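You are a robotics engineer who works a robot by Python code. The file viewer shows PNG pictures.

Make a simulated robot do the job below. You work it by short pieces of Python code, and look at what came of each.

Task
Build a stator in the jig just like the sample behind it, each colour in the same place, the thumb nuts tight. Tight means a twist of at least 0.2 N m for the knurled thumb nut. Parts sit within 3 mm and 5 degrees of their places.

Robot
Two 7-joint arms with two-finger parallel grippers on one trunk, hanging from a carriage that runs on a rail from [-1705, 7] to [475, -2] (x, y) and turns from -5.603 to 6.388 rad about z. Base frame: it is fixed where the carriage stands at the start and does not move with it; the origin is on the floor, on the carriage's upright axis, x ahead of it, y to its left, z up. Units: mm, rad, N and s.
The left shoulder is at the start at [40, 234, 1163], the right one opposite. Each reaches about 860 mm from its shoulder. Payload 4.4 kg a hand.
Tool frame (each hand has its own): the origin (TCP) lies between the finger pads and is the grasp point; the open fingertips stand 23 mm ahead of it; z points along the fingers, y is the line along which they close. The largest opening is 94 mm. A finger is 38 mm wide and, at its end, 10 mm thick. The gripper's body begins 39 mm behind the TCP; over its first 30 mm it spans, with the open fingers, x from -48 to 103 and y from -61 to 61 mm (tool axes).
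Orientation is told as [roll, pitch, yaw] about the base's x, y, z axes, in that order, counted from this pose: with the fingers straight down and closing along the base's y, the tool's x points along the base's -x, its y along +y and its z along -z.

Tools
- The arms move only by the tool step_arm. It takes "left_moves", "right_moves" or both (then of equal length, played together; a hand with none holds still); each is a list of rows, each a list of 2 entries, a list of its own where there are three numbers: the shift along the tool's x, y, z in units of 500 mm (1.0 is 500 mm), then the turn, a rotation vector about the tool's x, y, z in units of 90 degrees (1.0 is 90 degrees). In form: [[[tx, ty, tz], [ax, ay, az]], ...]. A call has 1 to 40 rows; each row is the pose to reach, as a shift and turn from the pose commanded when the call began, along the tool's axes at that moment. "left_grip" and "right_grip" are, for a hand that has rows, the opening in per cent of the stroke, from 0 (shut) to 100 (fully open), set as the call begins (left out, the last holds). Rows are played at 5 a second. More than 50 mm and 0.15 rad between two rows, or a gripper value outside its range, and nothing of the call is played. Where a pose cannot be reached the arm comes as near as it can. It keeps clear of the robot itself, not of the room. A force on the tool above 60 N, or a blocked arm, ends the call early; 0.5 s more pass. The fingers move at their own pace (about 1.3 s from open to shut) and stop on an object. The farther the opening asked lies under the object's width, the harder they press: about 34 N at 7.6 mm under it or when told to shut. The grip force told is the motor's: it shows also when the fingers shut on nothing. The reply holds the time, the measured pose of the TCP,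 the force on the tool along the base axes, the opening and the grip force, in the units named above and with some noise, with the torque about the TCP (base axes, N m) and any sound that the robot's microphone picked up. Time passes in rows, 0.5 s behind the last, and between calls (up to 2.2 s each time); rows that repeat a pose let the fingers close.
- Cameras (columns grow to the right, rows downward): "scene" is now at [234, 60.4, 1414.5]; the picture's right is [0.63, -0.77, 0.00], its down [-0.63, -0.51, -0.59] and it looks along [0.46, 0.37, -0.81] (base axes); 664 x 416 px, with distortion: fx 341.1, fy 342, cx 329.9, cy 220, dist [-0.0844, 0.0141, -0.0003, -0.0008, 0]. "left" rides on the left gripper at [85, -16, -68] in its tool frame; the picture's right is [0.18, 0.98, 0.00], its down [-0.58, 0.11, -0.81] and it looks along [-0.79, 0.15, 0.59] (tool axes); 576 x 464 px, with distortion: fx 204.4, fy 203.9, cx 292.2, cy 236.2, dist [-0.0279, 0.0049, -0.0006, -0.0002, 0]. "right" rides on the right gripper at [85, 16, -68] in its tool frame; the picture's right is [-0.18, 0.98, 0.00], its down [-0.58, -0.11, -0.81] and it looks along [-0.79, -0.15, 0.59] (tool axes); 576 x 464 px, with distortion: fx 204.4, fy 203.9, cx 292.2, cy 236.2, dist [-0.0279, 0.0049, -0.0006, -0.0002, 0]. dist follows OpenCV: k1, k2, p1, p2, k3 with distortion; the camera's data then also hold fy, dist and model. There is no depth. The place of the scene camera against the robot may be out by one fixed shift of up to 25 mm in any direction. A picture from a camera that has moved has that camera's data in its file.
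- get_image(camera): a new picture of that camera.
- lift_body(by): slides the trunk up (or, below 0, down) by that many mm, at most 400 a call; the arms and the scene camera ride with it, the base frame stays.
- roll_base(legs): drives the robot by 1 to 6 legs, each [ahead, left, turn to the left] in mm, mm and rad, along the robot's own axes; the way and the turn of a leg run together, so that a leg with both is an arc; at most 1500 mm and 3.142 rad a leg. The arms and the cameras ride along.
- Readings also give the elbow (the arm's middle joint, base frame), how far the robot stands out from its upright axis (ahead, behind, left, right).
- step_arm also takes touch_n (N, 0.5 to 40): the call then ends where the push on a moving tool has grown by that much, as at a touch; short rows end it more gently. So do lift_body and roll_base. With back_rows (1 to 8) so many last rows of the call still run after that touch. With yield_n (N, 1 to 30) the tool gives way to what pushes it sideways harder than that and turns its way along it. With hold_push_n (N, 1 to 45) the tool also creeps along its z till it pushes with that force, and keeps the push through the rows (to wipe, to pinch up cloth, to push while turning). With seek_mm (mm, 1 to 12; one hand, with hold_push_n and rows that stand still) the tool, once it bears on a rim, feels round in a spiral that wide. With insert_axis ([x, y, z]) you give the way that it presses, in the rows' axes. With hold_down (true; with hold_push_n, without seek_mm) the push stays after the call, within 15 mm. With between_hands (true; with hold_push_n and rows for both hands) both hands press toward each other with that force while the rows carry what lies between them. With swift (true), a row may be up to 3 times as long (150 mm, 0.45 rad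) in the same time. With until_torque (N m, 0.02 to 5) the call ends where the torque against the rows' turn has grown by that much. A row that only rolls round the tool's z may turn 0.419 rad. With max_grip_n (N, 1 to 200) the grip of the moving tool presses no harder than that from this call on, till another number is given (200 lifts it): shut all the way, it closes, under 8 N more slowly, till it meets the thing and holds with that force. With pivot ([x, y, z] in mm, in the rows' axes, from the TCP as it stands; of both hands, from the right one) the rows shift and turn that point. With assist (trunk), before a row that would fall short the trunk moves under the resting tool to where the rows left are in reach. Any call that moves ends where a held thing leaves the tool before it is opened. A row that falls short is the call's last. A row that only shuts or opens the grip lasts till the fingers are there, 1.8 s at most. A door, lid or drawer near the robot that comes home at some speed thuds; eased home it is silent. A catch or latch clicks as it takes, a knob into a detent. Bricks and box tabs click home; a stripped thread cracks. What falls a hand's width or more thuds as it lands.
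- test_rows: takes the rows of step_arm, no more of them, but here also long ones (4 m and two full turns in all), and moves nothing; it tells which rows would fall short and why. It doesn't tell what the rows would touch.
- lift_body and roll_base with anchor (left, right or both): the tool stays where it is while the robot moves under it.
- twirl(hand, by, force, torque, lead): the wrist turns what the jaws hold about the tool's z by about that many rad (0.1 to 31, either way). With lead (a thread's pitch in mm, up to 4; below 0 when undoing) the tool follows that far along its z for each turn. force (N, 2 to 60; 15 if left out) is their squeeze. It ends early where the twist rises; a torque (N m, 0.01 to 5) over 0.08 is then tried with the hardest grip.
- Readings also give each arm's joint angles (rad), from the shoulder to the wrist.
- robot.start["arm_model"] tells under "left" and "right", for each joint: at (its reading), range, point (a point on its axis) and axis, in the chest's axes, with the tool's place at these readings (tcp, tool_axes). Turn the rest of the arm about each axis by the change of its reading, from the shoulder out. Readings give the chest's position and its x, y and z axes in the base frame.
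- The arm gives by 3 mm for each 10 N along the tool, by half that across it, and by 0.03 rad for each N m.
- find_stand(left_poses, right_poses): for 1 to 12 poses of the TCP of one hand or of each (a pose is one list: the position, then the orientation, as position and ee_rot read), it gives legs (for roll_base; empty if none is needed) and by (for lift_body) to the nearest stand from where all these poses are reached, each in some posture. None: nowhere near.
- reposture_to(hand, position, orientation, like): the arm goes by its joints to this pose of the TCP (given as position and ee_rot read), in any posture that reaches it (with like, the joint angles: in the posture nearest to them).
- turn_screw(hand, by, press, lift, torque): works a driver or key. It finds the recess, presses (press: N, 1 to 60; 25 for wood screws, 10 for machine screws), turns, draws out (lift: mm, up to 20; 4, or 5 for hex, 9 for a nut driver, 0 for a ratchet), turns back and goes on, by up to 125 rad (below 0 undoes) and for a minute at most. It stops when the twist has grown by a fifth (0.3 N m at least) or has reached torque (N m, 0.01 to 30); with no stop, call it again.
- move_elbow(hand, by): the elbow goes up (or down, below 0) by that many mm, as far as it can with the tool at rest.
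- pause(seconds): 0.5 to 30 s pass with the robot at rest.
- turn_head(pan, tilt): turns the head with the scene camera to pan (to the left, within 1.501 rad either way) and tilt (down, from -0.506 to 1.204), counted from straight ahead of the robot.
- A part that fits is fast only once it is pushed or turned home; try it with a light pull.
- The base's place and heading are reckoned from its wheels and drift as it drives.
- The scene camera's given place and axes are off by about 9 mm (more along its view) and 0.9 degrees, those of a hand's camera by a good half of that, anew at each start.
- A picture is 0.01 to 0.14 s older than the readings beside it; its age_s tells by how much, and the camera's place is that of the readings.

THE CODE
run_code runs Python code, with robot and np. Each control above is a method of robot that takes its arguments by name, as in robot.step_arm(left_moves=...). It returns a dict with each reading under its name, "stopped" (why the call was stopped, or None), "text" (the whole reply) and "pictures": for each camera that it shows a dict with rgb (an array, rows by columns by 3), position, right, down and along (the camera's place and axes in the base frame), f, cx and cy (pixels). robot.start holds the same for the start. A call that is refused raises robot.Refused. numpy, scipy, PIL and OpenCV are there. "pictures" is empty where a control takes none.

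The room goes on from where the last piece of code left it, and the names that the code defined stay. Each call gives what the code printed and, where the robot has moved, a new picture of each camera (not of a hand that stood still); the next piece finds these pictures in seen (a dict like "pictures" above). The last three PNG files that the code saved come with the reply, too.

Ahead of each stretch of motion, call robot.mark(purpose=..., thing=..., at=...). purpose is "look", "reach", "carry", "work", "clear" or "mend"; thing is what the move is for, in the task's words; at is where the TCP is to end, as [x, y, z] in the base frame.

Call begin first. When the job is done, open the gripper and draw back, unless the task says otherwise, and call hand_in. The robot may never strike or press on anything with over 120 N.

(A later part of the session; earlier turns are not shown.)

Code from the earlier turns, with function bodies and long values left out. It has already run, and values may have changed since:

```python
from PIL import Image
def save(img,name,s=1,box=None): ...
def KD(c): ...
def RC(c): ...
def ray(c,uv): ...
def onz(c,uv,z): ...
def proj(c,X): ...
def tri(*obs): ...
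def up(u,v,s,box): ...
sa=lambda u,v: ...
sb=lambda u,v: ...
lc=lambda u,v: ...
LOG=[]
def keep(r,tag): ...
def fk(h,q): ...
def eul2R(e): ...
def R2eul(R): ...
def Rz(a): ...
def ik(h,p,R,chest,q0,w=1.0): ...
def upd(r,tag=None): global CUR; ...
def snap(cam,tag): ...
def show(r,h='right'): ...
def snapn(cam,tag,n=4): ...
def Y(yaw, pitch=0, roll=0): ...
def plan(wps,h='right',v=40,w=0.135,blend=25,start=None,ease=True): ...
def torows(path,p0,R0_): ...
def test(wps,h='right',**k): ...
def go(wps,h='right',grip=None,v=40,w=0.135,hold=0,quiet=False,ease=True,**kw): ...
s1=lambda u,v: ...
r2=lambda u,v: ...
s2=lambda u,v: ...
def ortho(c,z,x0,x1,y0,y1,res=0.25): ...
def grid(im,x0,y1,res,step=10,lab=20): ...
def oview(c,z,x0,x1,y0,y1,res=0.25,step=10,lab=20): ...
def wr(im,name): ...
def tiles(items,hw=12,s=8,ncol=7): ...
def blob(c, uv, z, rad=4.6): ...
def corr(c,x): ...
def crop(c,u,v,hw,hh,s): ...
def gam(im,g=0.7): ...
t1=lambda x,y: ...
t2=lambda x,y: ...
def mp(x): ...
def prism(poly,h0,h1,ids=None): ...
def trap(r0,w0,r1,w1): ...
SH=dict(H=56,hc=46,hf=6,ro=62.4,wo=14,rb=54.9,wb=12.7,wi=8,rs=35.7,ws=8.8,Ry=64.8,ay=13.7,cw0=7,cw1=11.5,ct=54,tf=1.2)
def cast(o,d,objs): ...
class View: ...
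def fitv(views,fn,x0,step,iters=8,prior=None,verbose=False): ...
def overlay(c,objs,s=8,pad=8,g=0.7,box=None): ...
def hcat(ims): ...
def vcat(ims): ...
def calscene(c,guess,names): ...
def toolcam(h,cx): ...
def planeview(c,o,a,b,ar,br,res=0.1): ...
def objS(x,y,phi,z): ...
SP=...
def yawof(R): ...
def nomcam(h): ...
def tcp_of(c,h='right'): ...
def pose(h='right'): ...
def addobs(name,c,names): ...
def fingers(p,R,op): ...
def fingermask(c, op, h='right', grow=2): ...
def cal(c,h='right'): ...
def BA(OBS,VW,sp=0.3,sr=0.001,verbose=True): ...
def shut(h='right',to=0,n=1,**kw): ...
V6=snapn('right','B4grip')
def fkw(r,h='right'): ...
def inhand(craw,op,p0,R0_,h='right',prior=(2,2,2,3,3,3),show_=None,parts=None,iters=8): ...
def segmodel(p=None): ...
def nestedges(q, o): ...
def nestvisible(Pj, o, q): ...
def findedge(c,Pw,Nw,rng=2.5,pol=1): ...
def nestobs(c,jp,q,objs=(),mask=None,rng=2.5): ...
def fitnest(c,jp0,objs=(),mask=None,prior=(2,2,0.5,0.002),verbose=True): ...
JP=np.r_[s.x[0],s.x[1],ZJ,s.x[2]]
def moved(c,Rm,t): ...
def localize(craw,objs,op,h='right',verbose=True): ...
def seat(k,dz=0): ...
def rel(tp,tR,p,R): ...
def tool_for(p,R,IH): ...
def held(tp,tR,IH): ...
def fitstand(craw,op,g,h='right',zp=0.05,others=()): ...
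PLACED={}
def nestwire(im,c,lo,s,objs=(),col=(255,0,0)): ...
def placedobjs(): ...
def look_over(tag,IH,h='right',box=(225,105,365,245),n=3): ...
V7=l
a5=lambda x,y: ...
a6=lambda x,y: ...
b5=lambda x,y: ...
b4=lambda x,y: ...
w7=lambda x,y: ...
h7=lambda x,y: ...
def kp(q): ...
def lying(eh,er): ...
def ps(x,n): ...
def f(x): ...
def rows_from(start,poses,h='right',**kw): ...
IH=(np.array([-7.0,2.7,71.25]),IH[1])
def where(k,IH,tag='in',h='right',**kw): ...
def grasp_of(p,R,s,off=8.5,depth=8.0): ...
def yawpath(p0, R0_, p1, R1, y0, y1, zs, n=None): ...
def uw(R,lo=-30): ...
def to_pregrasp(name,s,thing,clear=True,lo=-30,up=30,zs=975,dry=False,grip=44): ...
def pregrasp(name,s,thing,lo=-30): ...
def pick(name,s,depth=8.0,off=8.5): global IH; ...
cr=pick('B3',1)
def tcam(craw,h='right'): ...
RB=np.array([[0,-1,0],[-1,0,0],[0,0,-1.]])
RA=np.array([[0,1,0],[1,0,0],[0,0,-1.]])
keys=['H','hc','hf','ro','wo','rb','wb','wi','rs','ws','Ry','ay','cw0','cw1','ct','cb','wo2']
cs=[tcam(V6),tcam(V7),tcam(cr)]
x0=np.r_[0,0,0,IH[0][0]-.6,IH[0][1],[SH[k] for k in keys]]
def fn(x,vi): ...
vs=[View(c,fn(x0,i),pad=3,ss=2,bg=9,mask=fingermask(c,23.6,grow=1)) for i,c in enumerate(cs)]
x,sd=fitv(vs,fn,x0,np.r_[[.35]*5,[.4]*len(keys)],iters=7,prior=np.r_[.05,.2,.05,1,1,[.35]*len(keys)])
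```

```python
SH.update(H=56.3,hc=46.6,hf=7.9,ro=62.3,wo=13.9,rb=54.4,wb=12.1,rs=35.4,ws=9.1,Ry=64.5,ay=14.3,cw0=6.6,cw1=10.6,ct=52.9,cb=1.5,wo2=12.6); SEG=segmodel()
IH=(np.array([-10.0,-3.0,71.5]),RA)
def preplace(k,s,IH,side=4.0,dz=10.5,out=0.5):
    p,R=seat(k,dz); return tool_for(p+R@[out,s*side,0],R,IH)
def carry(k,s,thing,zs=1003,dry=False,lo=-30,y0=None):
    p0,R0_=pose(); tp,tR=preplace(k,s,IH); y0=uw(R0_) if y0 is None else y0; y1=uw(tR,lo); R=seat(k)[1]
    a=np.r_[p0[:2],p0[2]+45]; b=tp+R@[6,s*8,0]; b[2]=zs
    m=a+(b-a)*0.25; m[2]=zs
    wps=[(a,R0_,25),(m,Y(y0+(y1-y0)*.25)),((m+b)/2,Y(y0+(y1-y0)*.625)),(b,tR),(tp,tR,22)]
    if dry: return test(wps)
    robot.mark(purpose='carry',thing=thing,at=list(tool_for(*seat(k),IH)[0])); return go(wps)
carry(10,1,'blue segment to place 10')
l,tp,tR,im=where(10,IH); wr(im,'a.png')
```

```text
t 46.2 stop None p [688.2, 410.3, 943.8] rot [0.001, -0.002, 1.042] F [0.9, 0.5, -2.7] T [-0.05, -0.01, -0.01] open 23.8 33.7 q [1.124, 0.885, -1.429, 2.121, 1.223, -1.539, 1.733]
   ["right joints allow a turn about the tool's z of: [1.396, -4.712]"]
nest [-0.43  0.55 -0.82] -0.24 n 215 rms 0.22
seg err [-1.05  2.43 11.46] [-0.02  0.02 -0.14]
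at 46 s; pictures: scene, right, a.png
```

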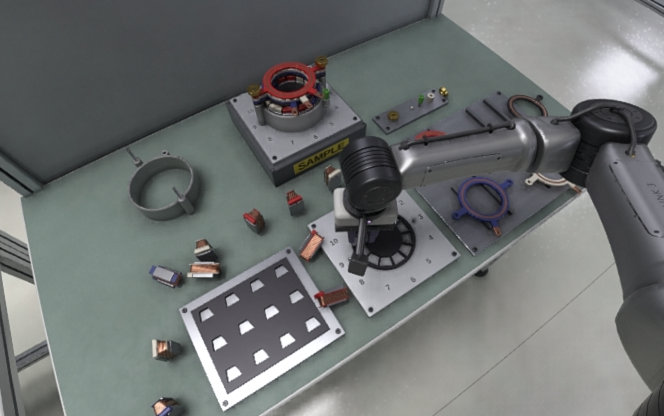

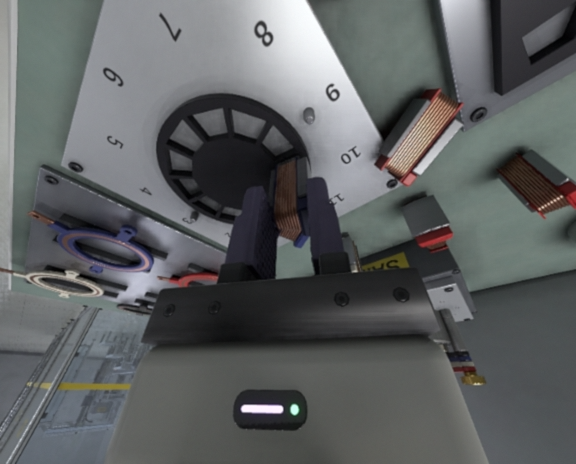

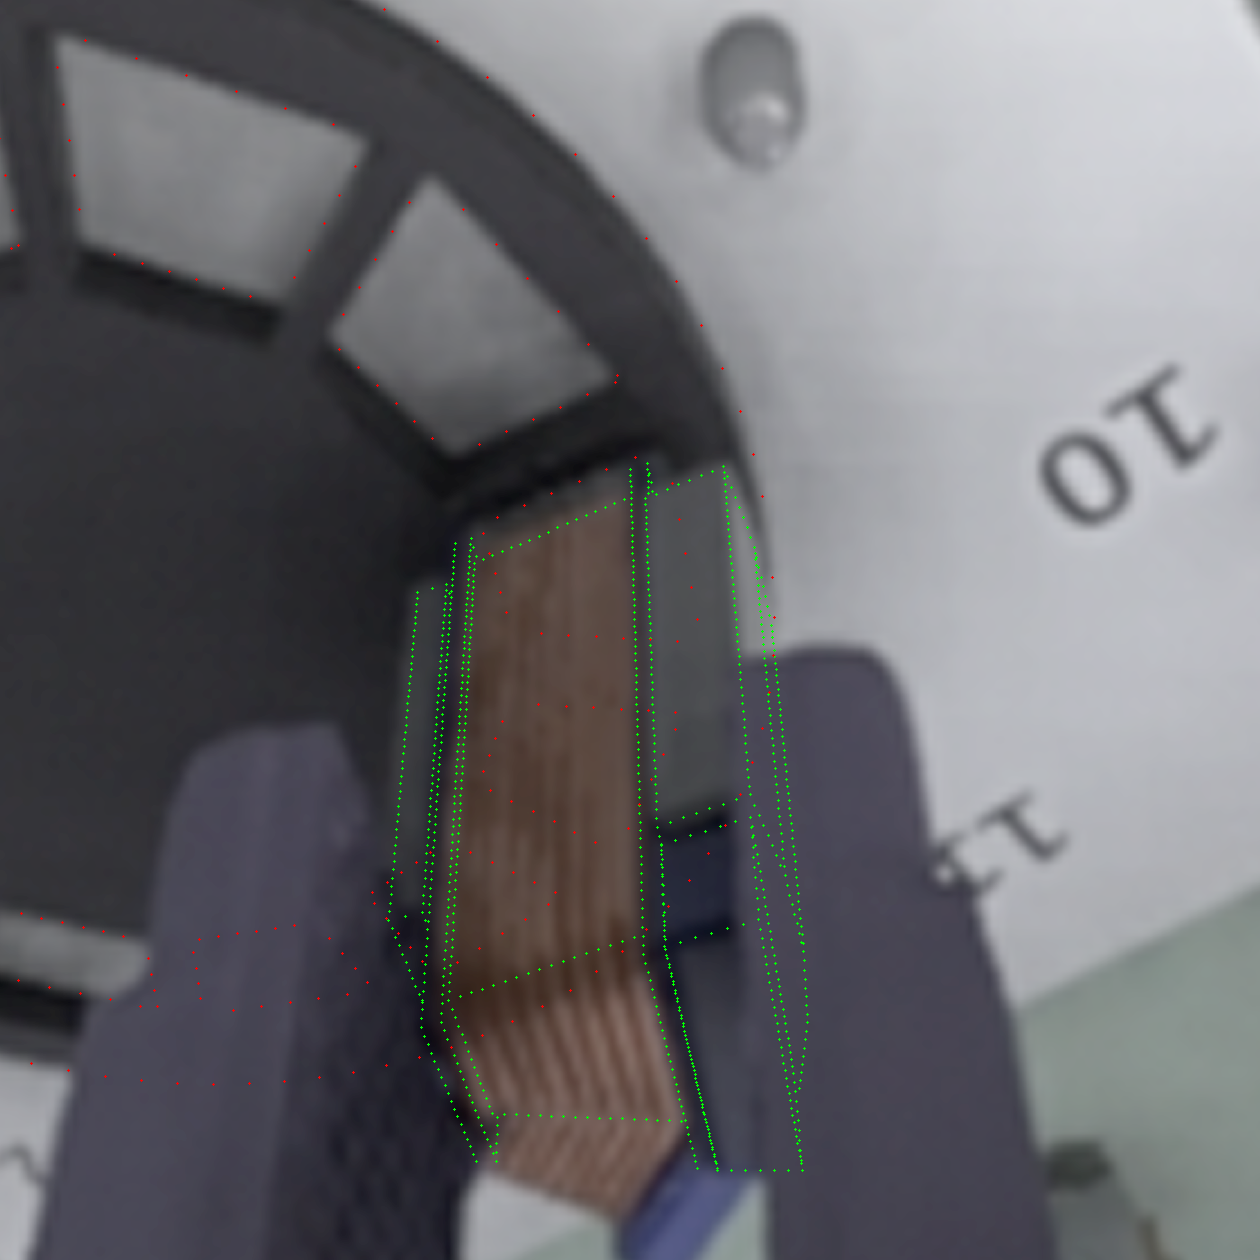

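```python
def insert(k,tp,tR,IH,touch=8,end=-0.8):
    hp,hR=held(tp,tR,IH); dz0=hp[2]-JP[2]
    dzs=[max(dz0-1,9.0),8.3,6.5,4,1.5,end,end]
    r=rows_from((tp,tR),[tool_for(*seat(k,dz),IH) for dz in dzs],touch_n=touch)
    l,tp,tR,im=where(k,IH); wr(im,'a.png'); return l,tp,tR
l,tp,tR=insert(10,tp,tR,IH)
```

```text
t 47.8 stop None p [687.6, 413.1, 933.6] rot [-0.002, -0.002, 1.05] F [-0.1, -0.2, 1.5] T [-0.1, -0.04, 0.02] open 23.8 33.9 q [1.108, 0.878, -1.438, 2.098, 1.203, -1.524, 1.714]
   ["right joints allow a turn about the tool's z of: [1.571, -4.712]"]
nest [-0.63 -0.7  -1.21] -0.24 n 204 rms 0.24
seg err [0.28 0.24 0.26] [-0.03  0.06  0.36]
at 48 s; pictures: scene, right, a.png
```

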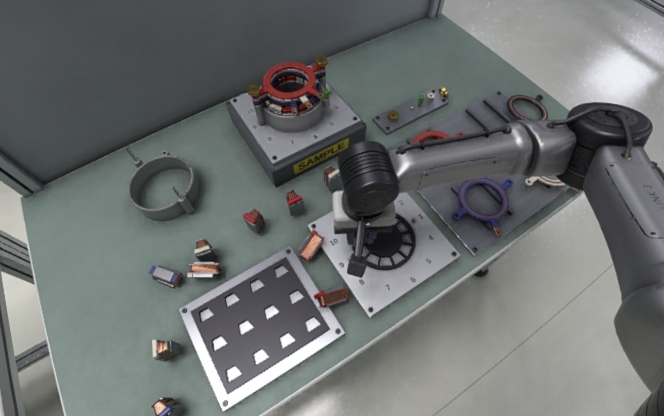

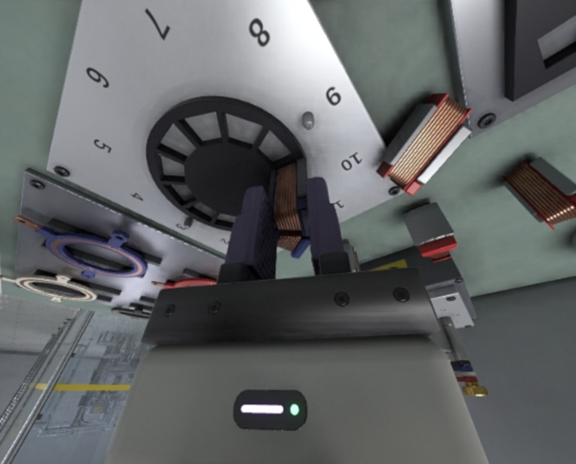

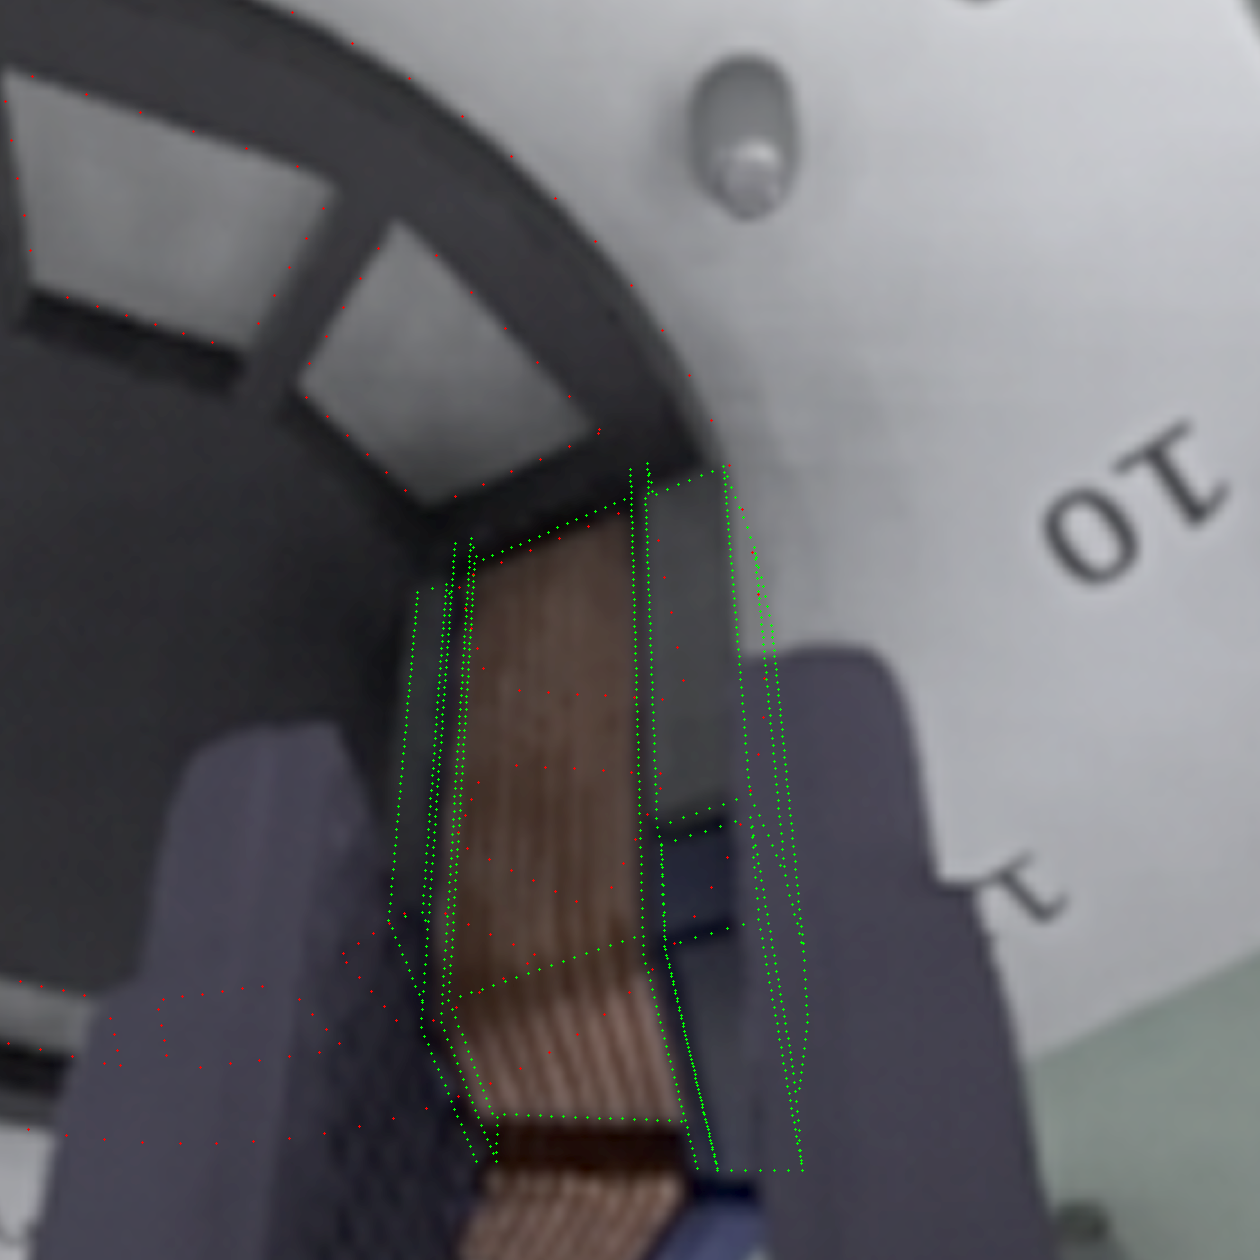

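```python
def release(k,col,thing,to=40):
    robot.mark(purpose='clear',thing=thing,at=list(np.array(CUR['right_position'])+[0,0,30])); shut(to=to); PLACED[k]=col
release(10,'B','blue segment at place 10')
cr=pregrasp('W1',1,'white segment for place 9')
```

```text
t 49.0 stop None p [687.6, 413.1, 933.8] rot [0.0, -0.004, 1.053] F [0.1, 0.9, 0.6] T [0.01, -0.01, -0.02] open 40.1 0.1 q [1.108, 0.88, -1.438, 2.1, 1.203, -1.524, 1.714]
   ["right joints allow a turn about the tool's z of: [1.571, -4.712]"]
t 52.0 stop None p [297.4, 417.8, 949.5] rot [-0.003, -0.003, 1.275] F [-0.3, -0.5, 0.8] T [-0.03, -0.01, 0.04] open 40.1 0.1 q [1.196, -0.161, -1.51, 1.41, 1.183, -1.632, 1.827]
   ["right joints allow a turn about the tool's z of: [1.396, -4.887]"]
stand [303.52 424.   162.39 849.71] 0.3
d [-0.47  0.45 -0.58  0.01]
at 52 s; pictures: scene, right, a.png
```

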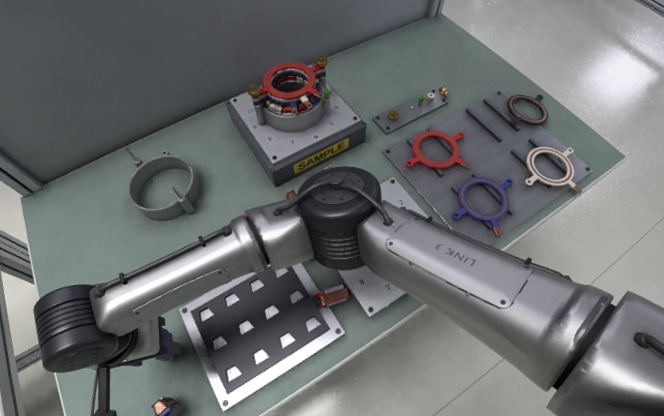

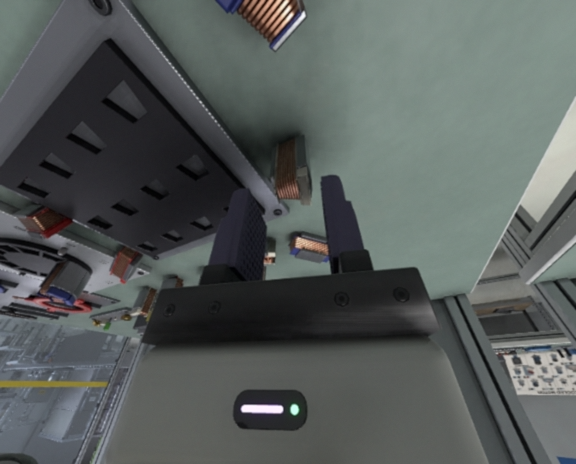

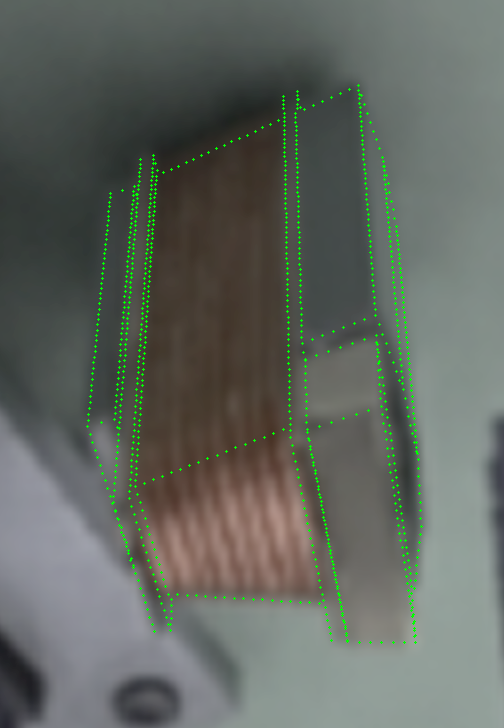

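```python
cr=pick('W1',1); im1=np.array(Image.open('a.png'))
carry(9,1,'white segment to place 9')
l,tp,tR,im=where(9,IH,box=(245,125,345,245))
p_,R_,im2=inhand(l,CUR['right_opening'],*held(tp,tR,IH),prior=(1,2,.03,.1,.2,.3))
wr(hcat([im1,im]),'a.png')
```

```text
t 53.9 stop None p [298.0, 417.9, 921.6] rot [-0.001, -0.001, 1.258] F [-0.8, 0.3, 0.4] T [0.03, 0.0, 0.0] open 24.2 33.7 q [1.154, -0.161, -1.534, 1.379, 1.145, -1.593, 1.824]
   ["right joints allow a turn about the tool's z of: [1.571, -4.887]"]
fit [-0.19 -0.8  -0.01  0.09  0.28  0.75] sd [0.07 0.09 0.03 0.09 0.13 0.22] 0.3
IH [-9.83 -3.03 70.77] expected [-9.03 -2.7  70.78]
t 57.5 stop None p [686.7, 385.4, 941.8] rot [-0.001, -0.006, 1.567] F [0.2, 0.3, -1.8] T [0.0, -0.02, -0.03] open 24.0 34.7 q [1.112, 0.911, -1.452, 2.203, 1.197, -1.536, 1.267]
   ["right joints allow a turn about the tool's z of: [1.745, -4.363]"]
nest [-0.46 -0.82  0.8 ] -0.23 n 200 rms 0.24
seg err [0.47 2.14 9.57] [-0.35 -0.08  0.06]
fit [-0.05  0.15 -0.    0.13  0.32  0.25] sd [0.07 0.1  0.03 0.09 0.12 0.24] 0.39
at 58 s; pictures: scene, right, a.png
```

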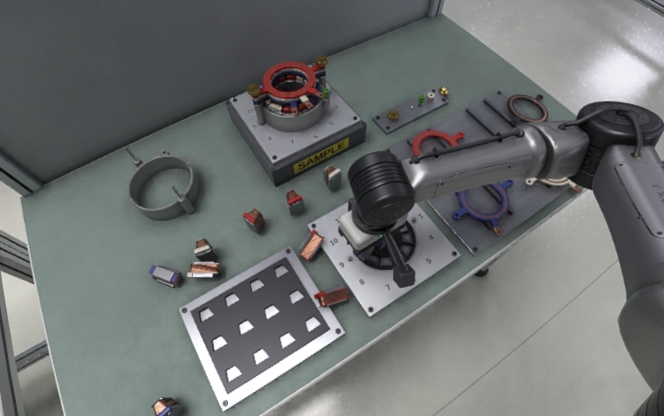

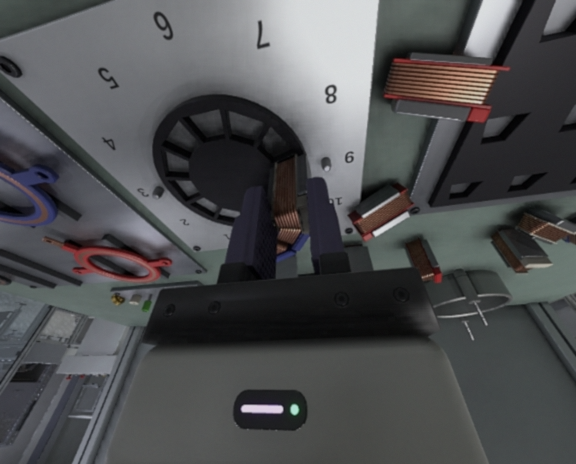

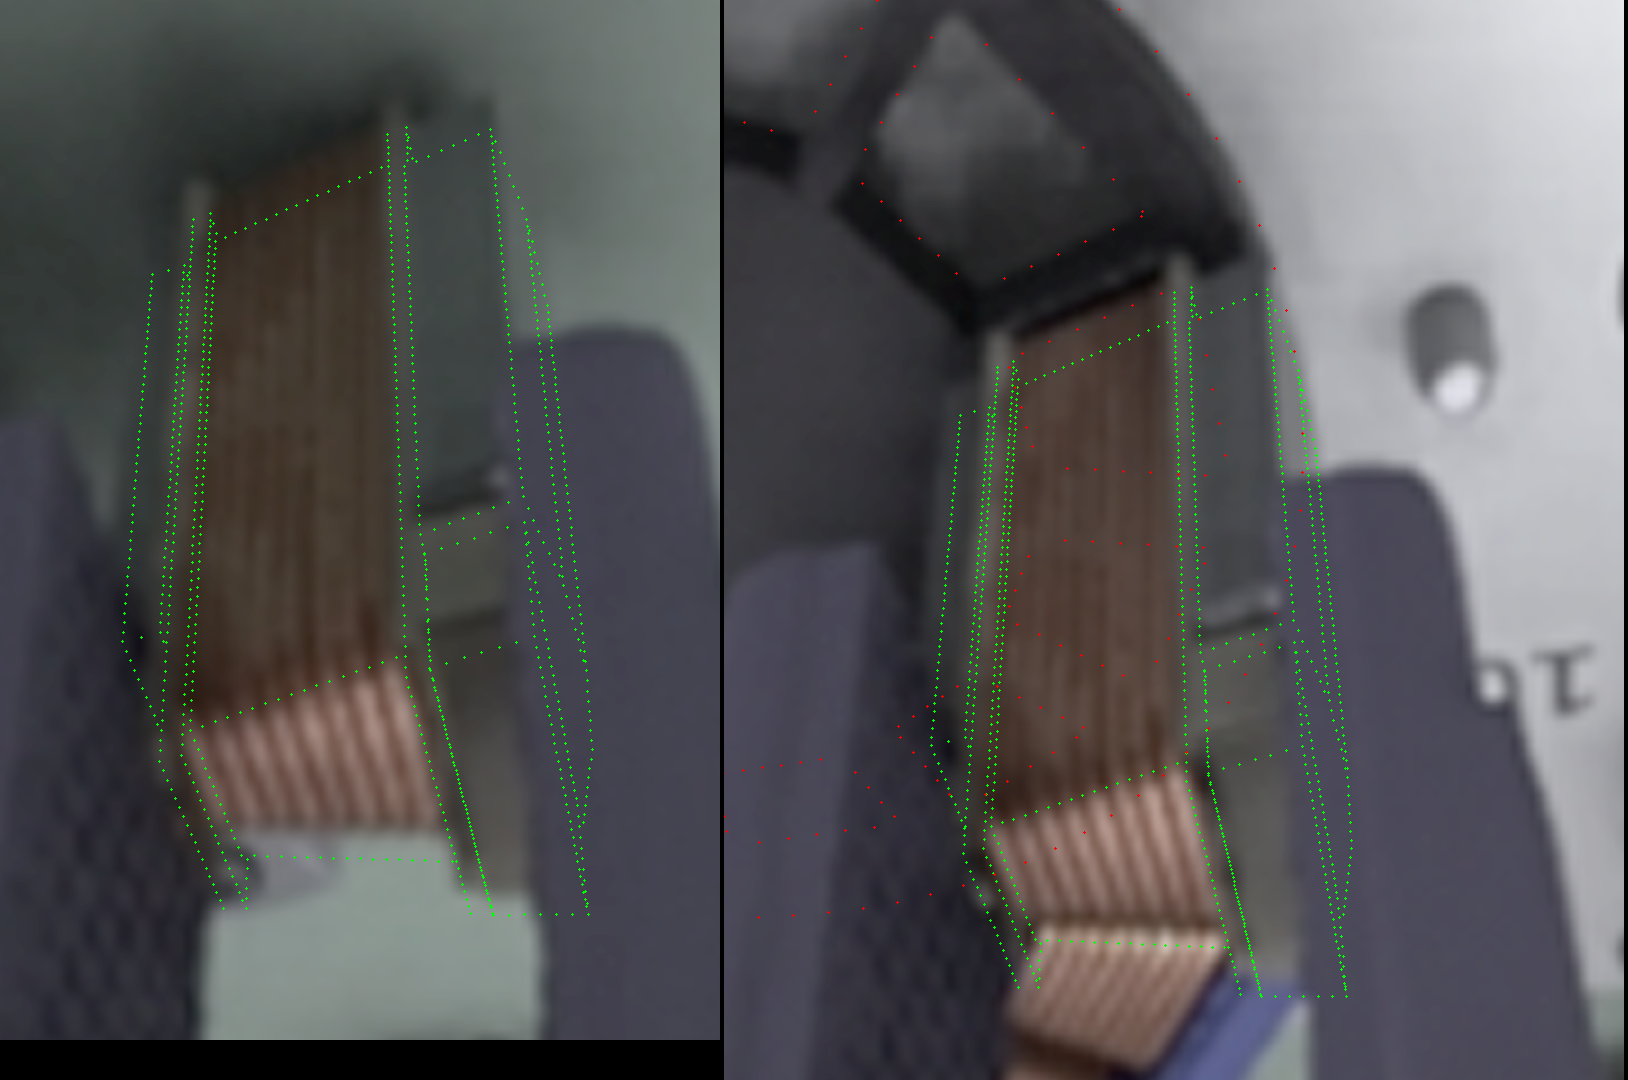

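```python
def scanIH(craws,op,IH0,zs=(-2,-1,0,1,2),xs=np.arange(-4,4.1,.5),verbose=True):
    cs=[tcam(c) for c in craws]; t0,R=IH0; t0=np.array(t0,float)
    vs=[View(c,[(SEG,t0,R)],pad=8,ss=2,bg=9,mask=fingermask(c,op,grow=1)) for c in cs]; out=[]
    for dz in zs:
        cost=[]
        for dx in xs:
            cc=0
            for v in vs: v.solve([(SEG,t0+[dx-0.68*dz,0,dz],R)]); cc+=v.cost
            cost.append(cc/len(vs))
        j=int(np.argmin(cost)); out.append((cost[j],xs[j]-0.68*dz,dz))
        if verbose: print(dz,'best x',round(t0[0]+xs[j]-0.68*dz,2),round(cost[j],4),np.round(cost,2) if dz==0 else '')
    return out
o=scanIH([cr,l],24.1,IH)
B3g=[e for e in LOG if e['tag']=='B3grip'][0]['pic']; o=scanIH([B3g],23.8,(np.array([-10,-3,71.5]),RA),xs=np.arange(-2,2.1,.5))
o=scanIH([V6,V7],23.5,(np.array([-7,2.6,71.0]),RB),xs=np.arange(-2,2.1,.5))
```

```text
-2 best x -7.97 0.3692 
-1 best x -9.15 0.3648 
0 best x -9.33 0.3577 [0.47 0.45 0.44 0.42 0.4  0.39 0.37 0.36 0.36 0.36 0.36 0.37 0.37 0.38 0.38 0.39 0.4 ]
1 best x -10.51 0.3577 
2 best x -11.69 0.358 
-2 best x -7.14 0.3279 
-1 best x -8.32 0.3137 
0 best x -9.0 0.3091 [0.46 0.43 0.39 0.36 0.33 0.31 0.31 0.32 0.33]
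1 best x -9.68 0.3103 
2 best x -10.86 0.3174 
-2 best x -6.64 0.4575 
-1 best x -6.32 0.4326 
0 best x -7.0 0.4103 [0.47 0.45 0.43 0.42 0.41 0.42 0.45 0.48 0.51]
1 best x -7.68 0.4086 
2 best x -8.36 0.423
at 58 s; pictures: none, as the robot has not moved
```

```python
_init=View.__init__
def feat(rgb):
    a=np.log(rgb.astype(np.float32)+12); return np.stack([150*(a[...,0]-a[...,1]),110*(a[...,2]-a[...,1]),30*a.mean(-1)],-1)
def _new(s,c,objs,**k):
    _init(s,c,objs,**k); s.I=feat(c['rgb'][s.v0:s.v1,s.u0:s.u1]).reshape(-1,3)
View.__init__=_new
o=scanIH([cr,l],24.1,IH,xs=np.arange(-1,5.1,.5))
o=scanIH([B3g],23.8,(np.array([-10,-3,71.5]),RA),xs=np.arange(-2,2.1,.5))
o=scanIH([V6,V7],23.5,(np.array([-7,2.6,71.0]),RB),xs=np.arange(-2,2.1,.5))
wr(hcat([overlay(tcam(c),[(SEG,np.array([-7.0,-3.0,70.8]),RA)],9,box=(255,135,330,245)) for c in(cr,l)]+[overlay(tcam(B3g),[(SEG,np.array([-10,-3.0,71.5]),RA)],9,box=(255,135,330,245))]),'a.png')
```

```text
-2 best x -5.47 0.1896 
-1 best x -6.15 0.1837 
0 best x -6.33 0.1797 [0.26 0.24 0.23 0.22 0.21 0.2  0.19 0.19 0.18 0.18 0.18 0.2  0.21]
1 best x -7.51 0.1806 
2 best x -8.19 0.185 
-2 best x -7.14 0.1787 
-1 best x -8.32 0.1667 
0 best x -9.0 0.1614 [0.26 0.23 0.21 0.19 0.17 0.16 0.16 0.17 0.18]
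1 best x -10.18 0.1627 
2 best x -10.86 0.1663 
-2 best x -5.64 0.2631 
-1 best x -6.32 0.2387 
0 best x -7.0 0.2221 [0.26 0.25 0.24 0.23 0.22 0.23 0.24 0.27 0.3 ]
1 best x -7.68 0.2151 
2 best x -8.36 0.2133
at 58 s; pictures: none, as the robot has not moved
```

View /workdir/runs/start0/a.png

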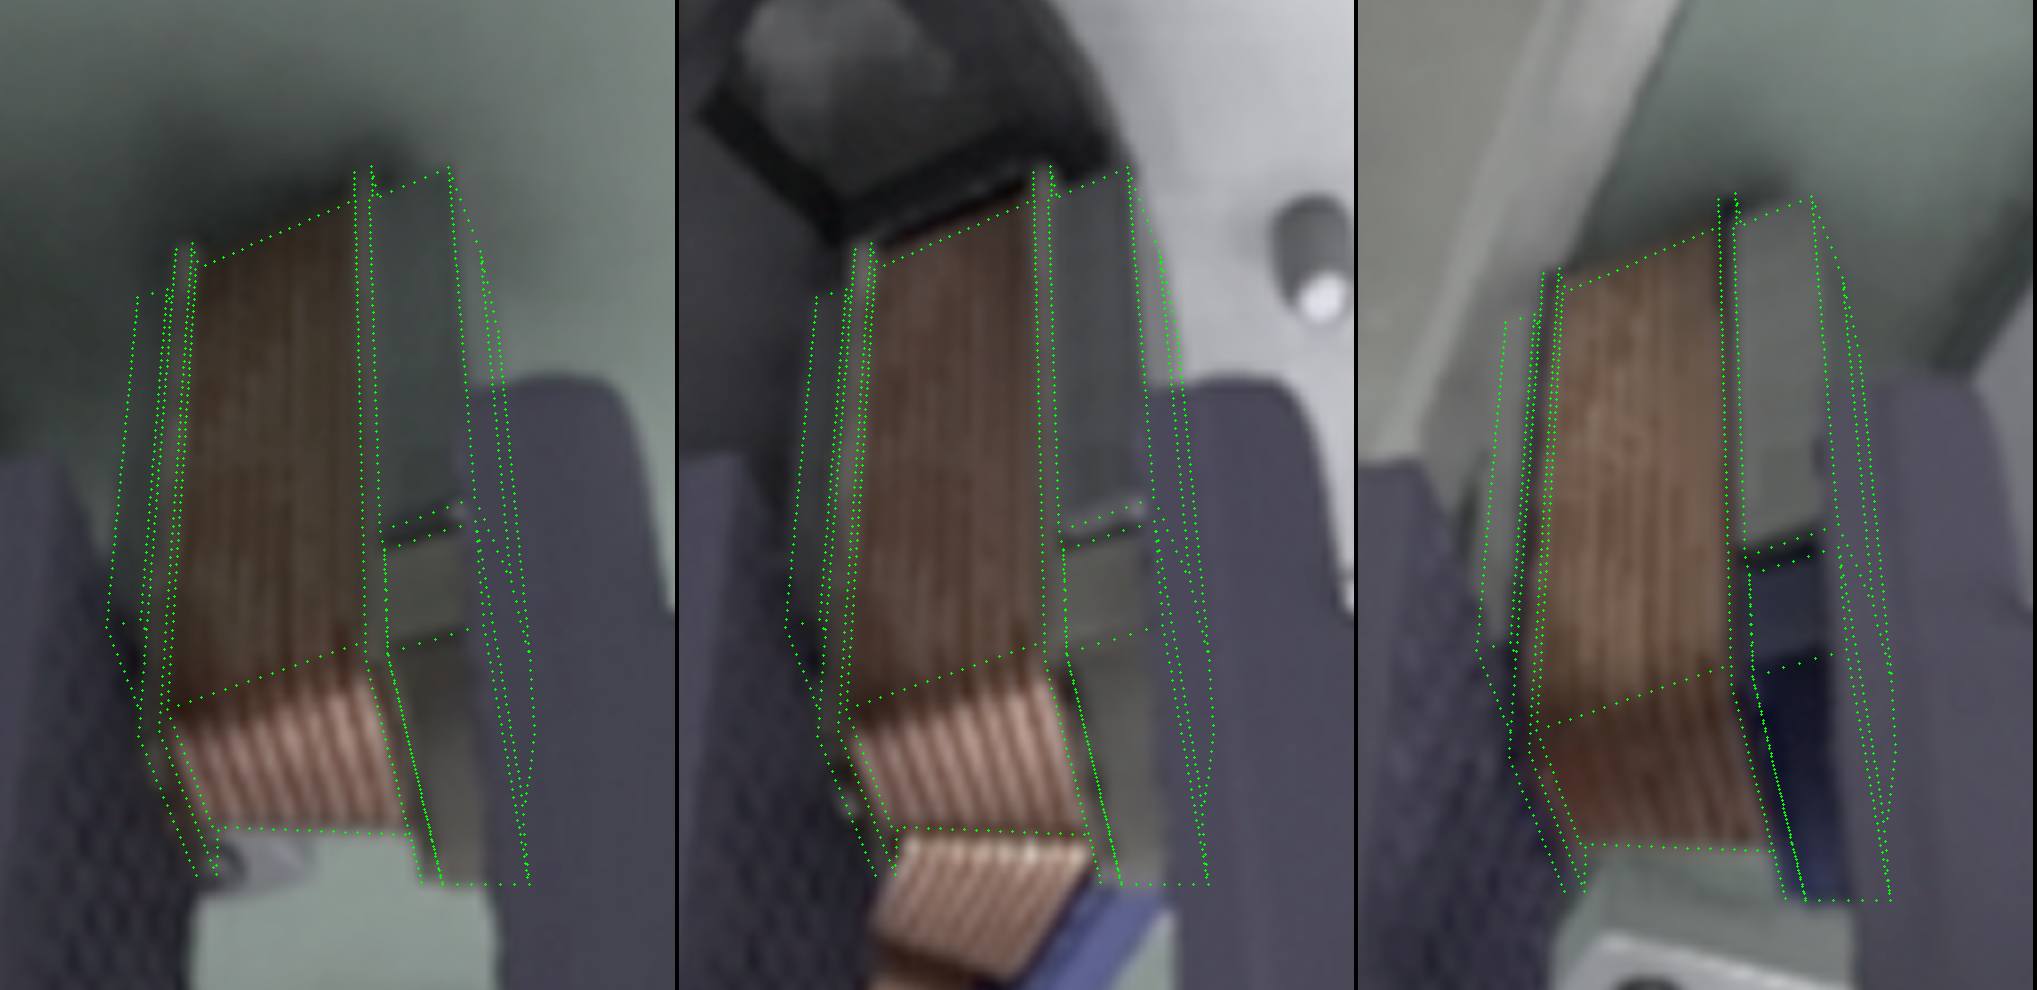

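```python
CNT=[0]
def out(im):
    CNT[0]+=1; wr(im,f'o{CNT[0]}.png')
def insert(k,tp,tR,IH,touch=8,end=-0.8):
    hp,hR=held(tp,tR,IH); dz0=hp[2]-JP[2]
    dzs=[max(dz0-1,9.0),8.3,6.5,4,1.5,end,end]
    r=rows_from((tp,tR),[tool_for(*seat(k,dz),IH) for dz in dzs],touch_n=touch)
    l,tp,tR,im=where(k,IH,box=(245,125,345,245)); out(im); return l,tp,tR
IH=(np.array([-7.0,-3.0,70.8]),RA)
l,tp,tR=insert(9,tp,tR,IH)
```

```text
t 59.1 stop None p [686.9, 391.7, 932.9] rot [0.004, 0.002, 1.568] F [-0.4, -1.3, 2.4] T [0.01, -0.06, 0.0] open 24.0 33.9 q [1.101, 0.906, -1.454, 2.173, 1.192, -1.522, 1.246]
   ["right joints allow a turn about the tool's z of: [1.92, -4.363]"]
nest [-0.91 -0.32  0.13] -0.29 n 190 rms 0.25
seg err [-0.22  0.33  1.15] [ 0.15 -0.24  0.08]
at 59 s; pictures: scene, right, o1.png
```

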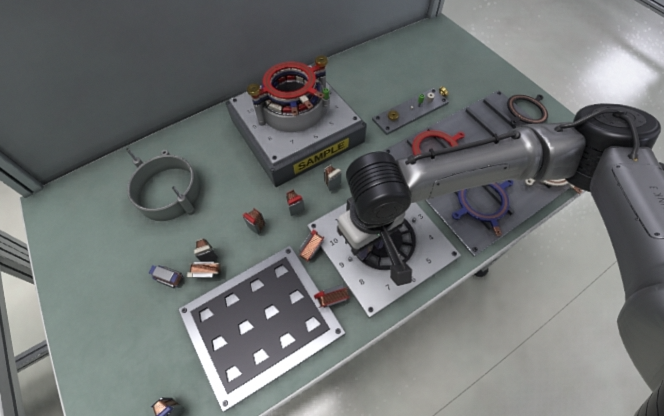

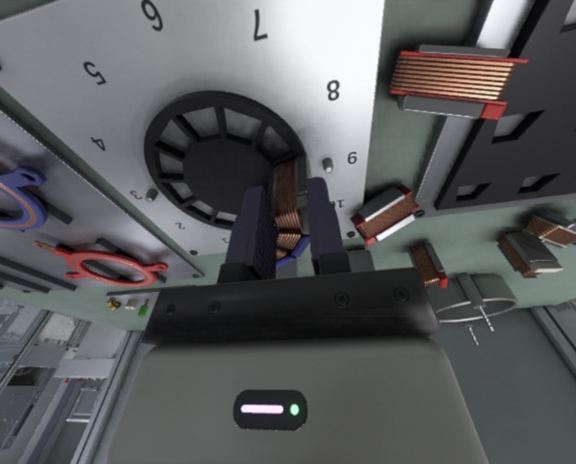

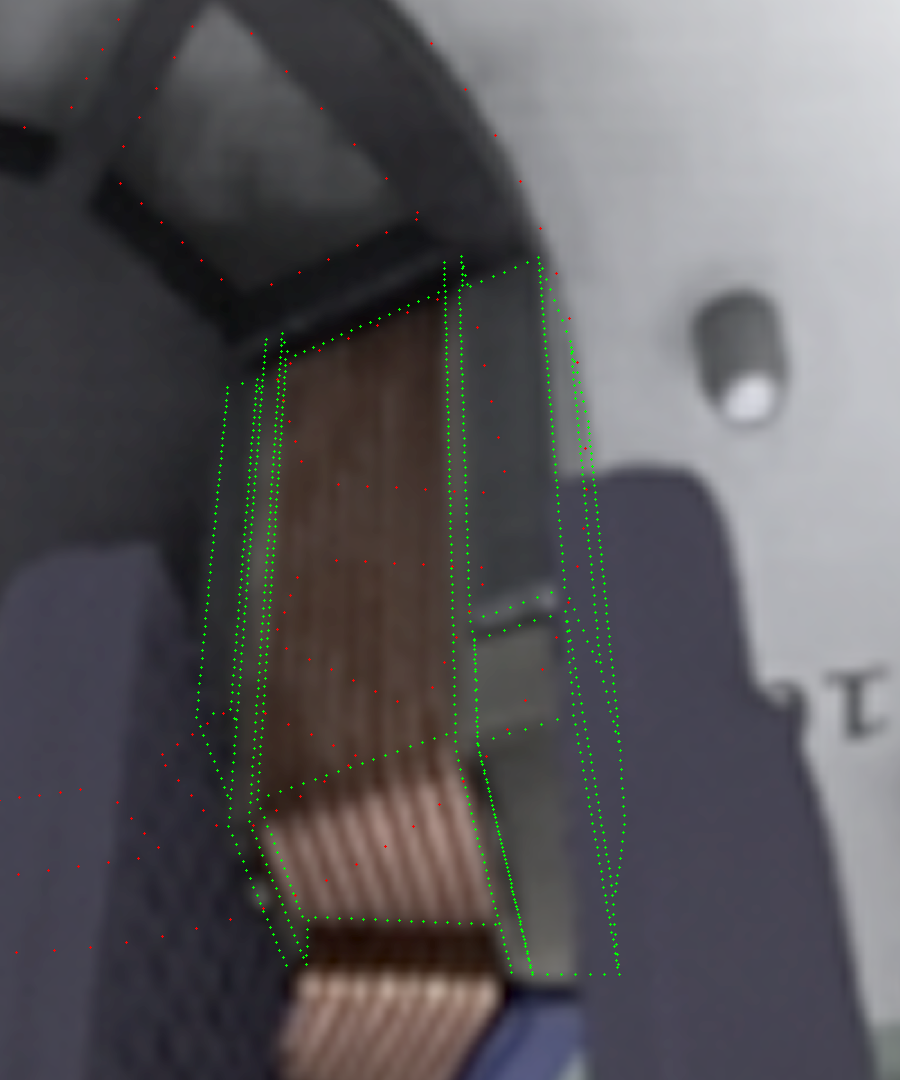

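```python
def pregrasp(name,s,thing,lo=-30):
    to_pregrasp(name,s,thing,lo=lo,grip=40)
    craw=snapn('right',name+'pre',3); x,im=fitstand(craw,CUR['right_opening'],SP[name],zp=0.05); print('d',x-SP[name]); SP[name]=list(x); out(im)
    return craw
def bestx(craws,op,t0,R):
    cs=[tcam(c) for c in craws]; vs=[View(c,[(SEG,t0,R)],pad=8,ss=2,bg=9,mask=fingermask(c,op,grow=1)) for c in cs]
    xs=np.arange(-4,4.1,.5); cost=[]
    for dx in xs:
        for v in vs: v.solve([(SEG,t0+[dx,0,0],R)])
        cost.append(np.mean([v.cost for v in vs]))
    j=int(np.clip(np.argmin(cost),2,len(xs)-3)); a=np.polyfit(xs[j-2:j+3],cost[j-2:j+3],2); return t0[0]-a[1]/2/a[0]
def pick(name,s,depth=8.0,off=8.8):
    global IH,GRIP
    _,p,R=objS(*SP[name]); gp,gR=grasp_of(p,R,s,off,depth)
    go([(gp,gR)],v=16,quiet=True); r=shut()
    GRIP=snapn('right',name+'grip',3); tp,tR=tcp_of(GRIP); Rr=RA if s>0 else RB
    t0=np.array([(tR.T@(p-tp))[0],-3.0 if s>0 else 2.65,tp[2]-p[2]+0.5]); x=bestx([GRIP],r['right_opening'],t0,Rr)-(0.7 if s>0 else 0)
    IH=(np.r_[x,t0[1:]],Rr); print('IH',IH[0],'expected',t0[0])
    return overlay(tcam(GRIP),[(SEG,*IH)],9,box=(255,135,330,245))
release(9,'W','white segment at place 9')
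cr=pregrasp('W3',1,'white segment for place 8')
```

```text
t 60.5 stop None p [686.8, 391.6, 933.1] rot [0.004, 0.004, 1.568] F [1.4, -1.1, -0.2] T [0.0, -0.02, 0.0] open 39.8 0.0 q [1.101, 0.906, -1.452, 2.175, 1.194, -1.522, 1.246]
   ["right joints allow a turn about the tool's z of: [1.745, -4.363]"]
t 63.8 stop None p [438.2, 556.7, 948.2] rot [-0.002, 0.006, 2.954] F [-0.2, 0.9, 0.3] T [0.02, -0.04, -0.03] open 39.8 0.1 q [1.307, 0.108, -1.531, 1.274, 1.314, -1.511, -0.23]
   ["right joints allow a turn about the tool's z of: [3.316, -2.793]"]
stand [ 432.18  559.89 -100.88  849.69] 0.13
d [ 0.51 -0.33 -0.08 -0.01]
at 64 s; pictures: scene, right, o2.png
```

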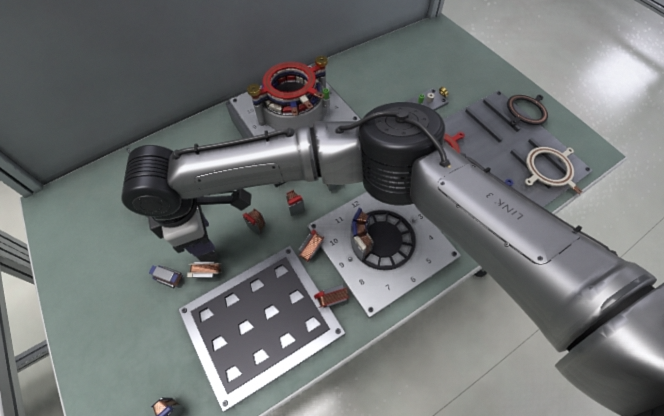

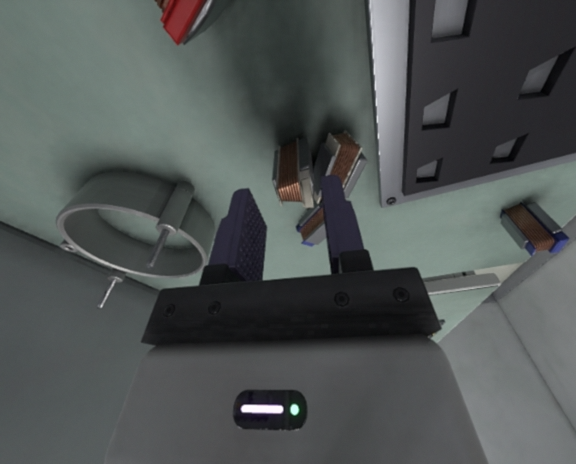

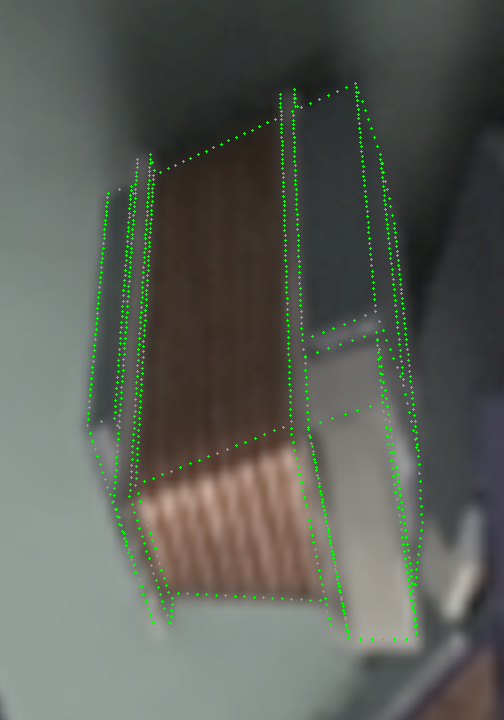

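```python
def pick_carry(name,s,k,thing,**kw):
    im1=pick(name,s); carry(k,s,thing,**kw)
    l,tp,tR,im=where(k,IH,box=(245,125,345,245)); print('again x',bestx([l],CUR['right_opening'],*IH)-(0.7 if s>0 else 0))
    out(hcat([im1,im])); return l,tp,tR
l,tp,tR=pick_carry('W3',1,8,'white segment to place 8')
```

```text
t 65.8 stop None p [439.8, 555.7, 921.7] rot [0.004, -0.007, 2.952] F [0.3, -0.1, 1.3] T [0.0, 0.0, -0.01] open 23.9 34.0 q [1.265, 0.106, -1.541, 1.25, 1.288, -1.468, -0.244]
   ["right joints allow a turn about the tool's z of: [3.84, -2.793]"]
IH [-8.94 -3.   71.95] expected -8.215406825172956
t 68.0 stop stopped in row 9 (right hand): the held thing left the tool; the commanded pose is now the measured one p [572.5, 447.7, 1004.9] rot [-0.005, -0.001, 2.511] F [-1.4, 0.4, -0.6] T [0.01, -0.02, 0.0] open 0.1 26.9 q [1.318, 0.565, -1.466, 1.976, 1.356, -1.625, 0.436]
   ["right joints allow a turn about the tool's z of: [2.618, -3.491]", 'stopped in row 9 (right hand): the held thing left the tool; the commanded pose is now the measured one']
numpy/_core/fromnumeric.py:3860: RuntimeWarning: Mean of empty slice.
  return _methods._mean(a, axis=axis, dtype=dtype,
numpy/_core/_methods.py:144: RuntimeWarning: invalid value encountered in scalar divide
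  ret = ret.dtype.type(ret / rcount)
nest [0. 0. 0.] -0.18 n 0 rms nan
seg err [  70.29 -134.18   71.8 ] [-0.28  0.29 23.98]
again x -10.630879169263512
at 68 s; pictures: scene, right, o3.png
```

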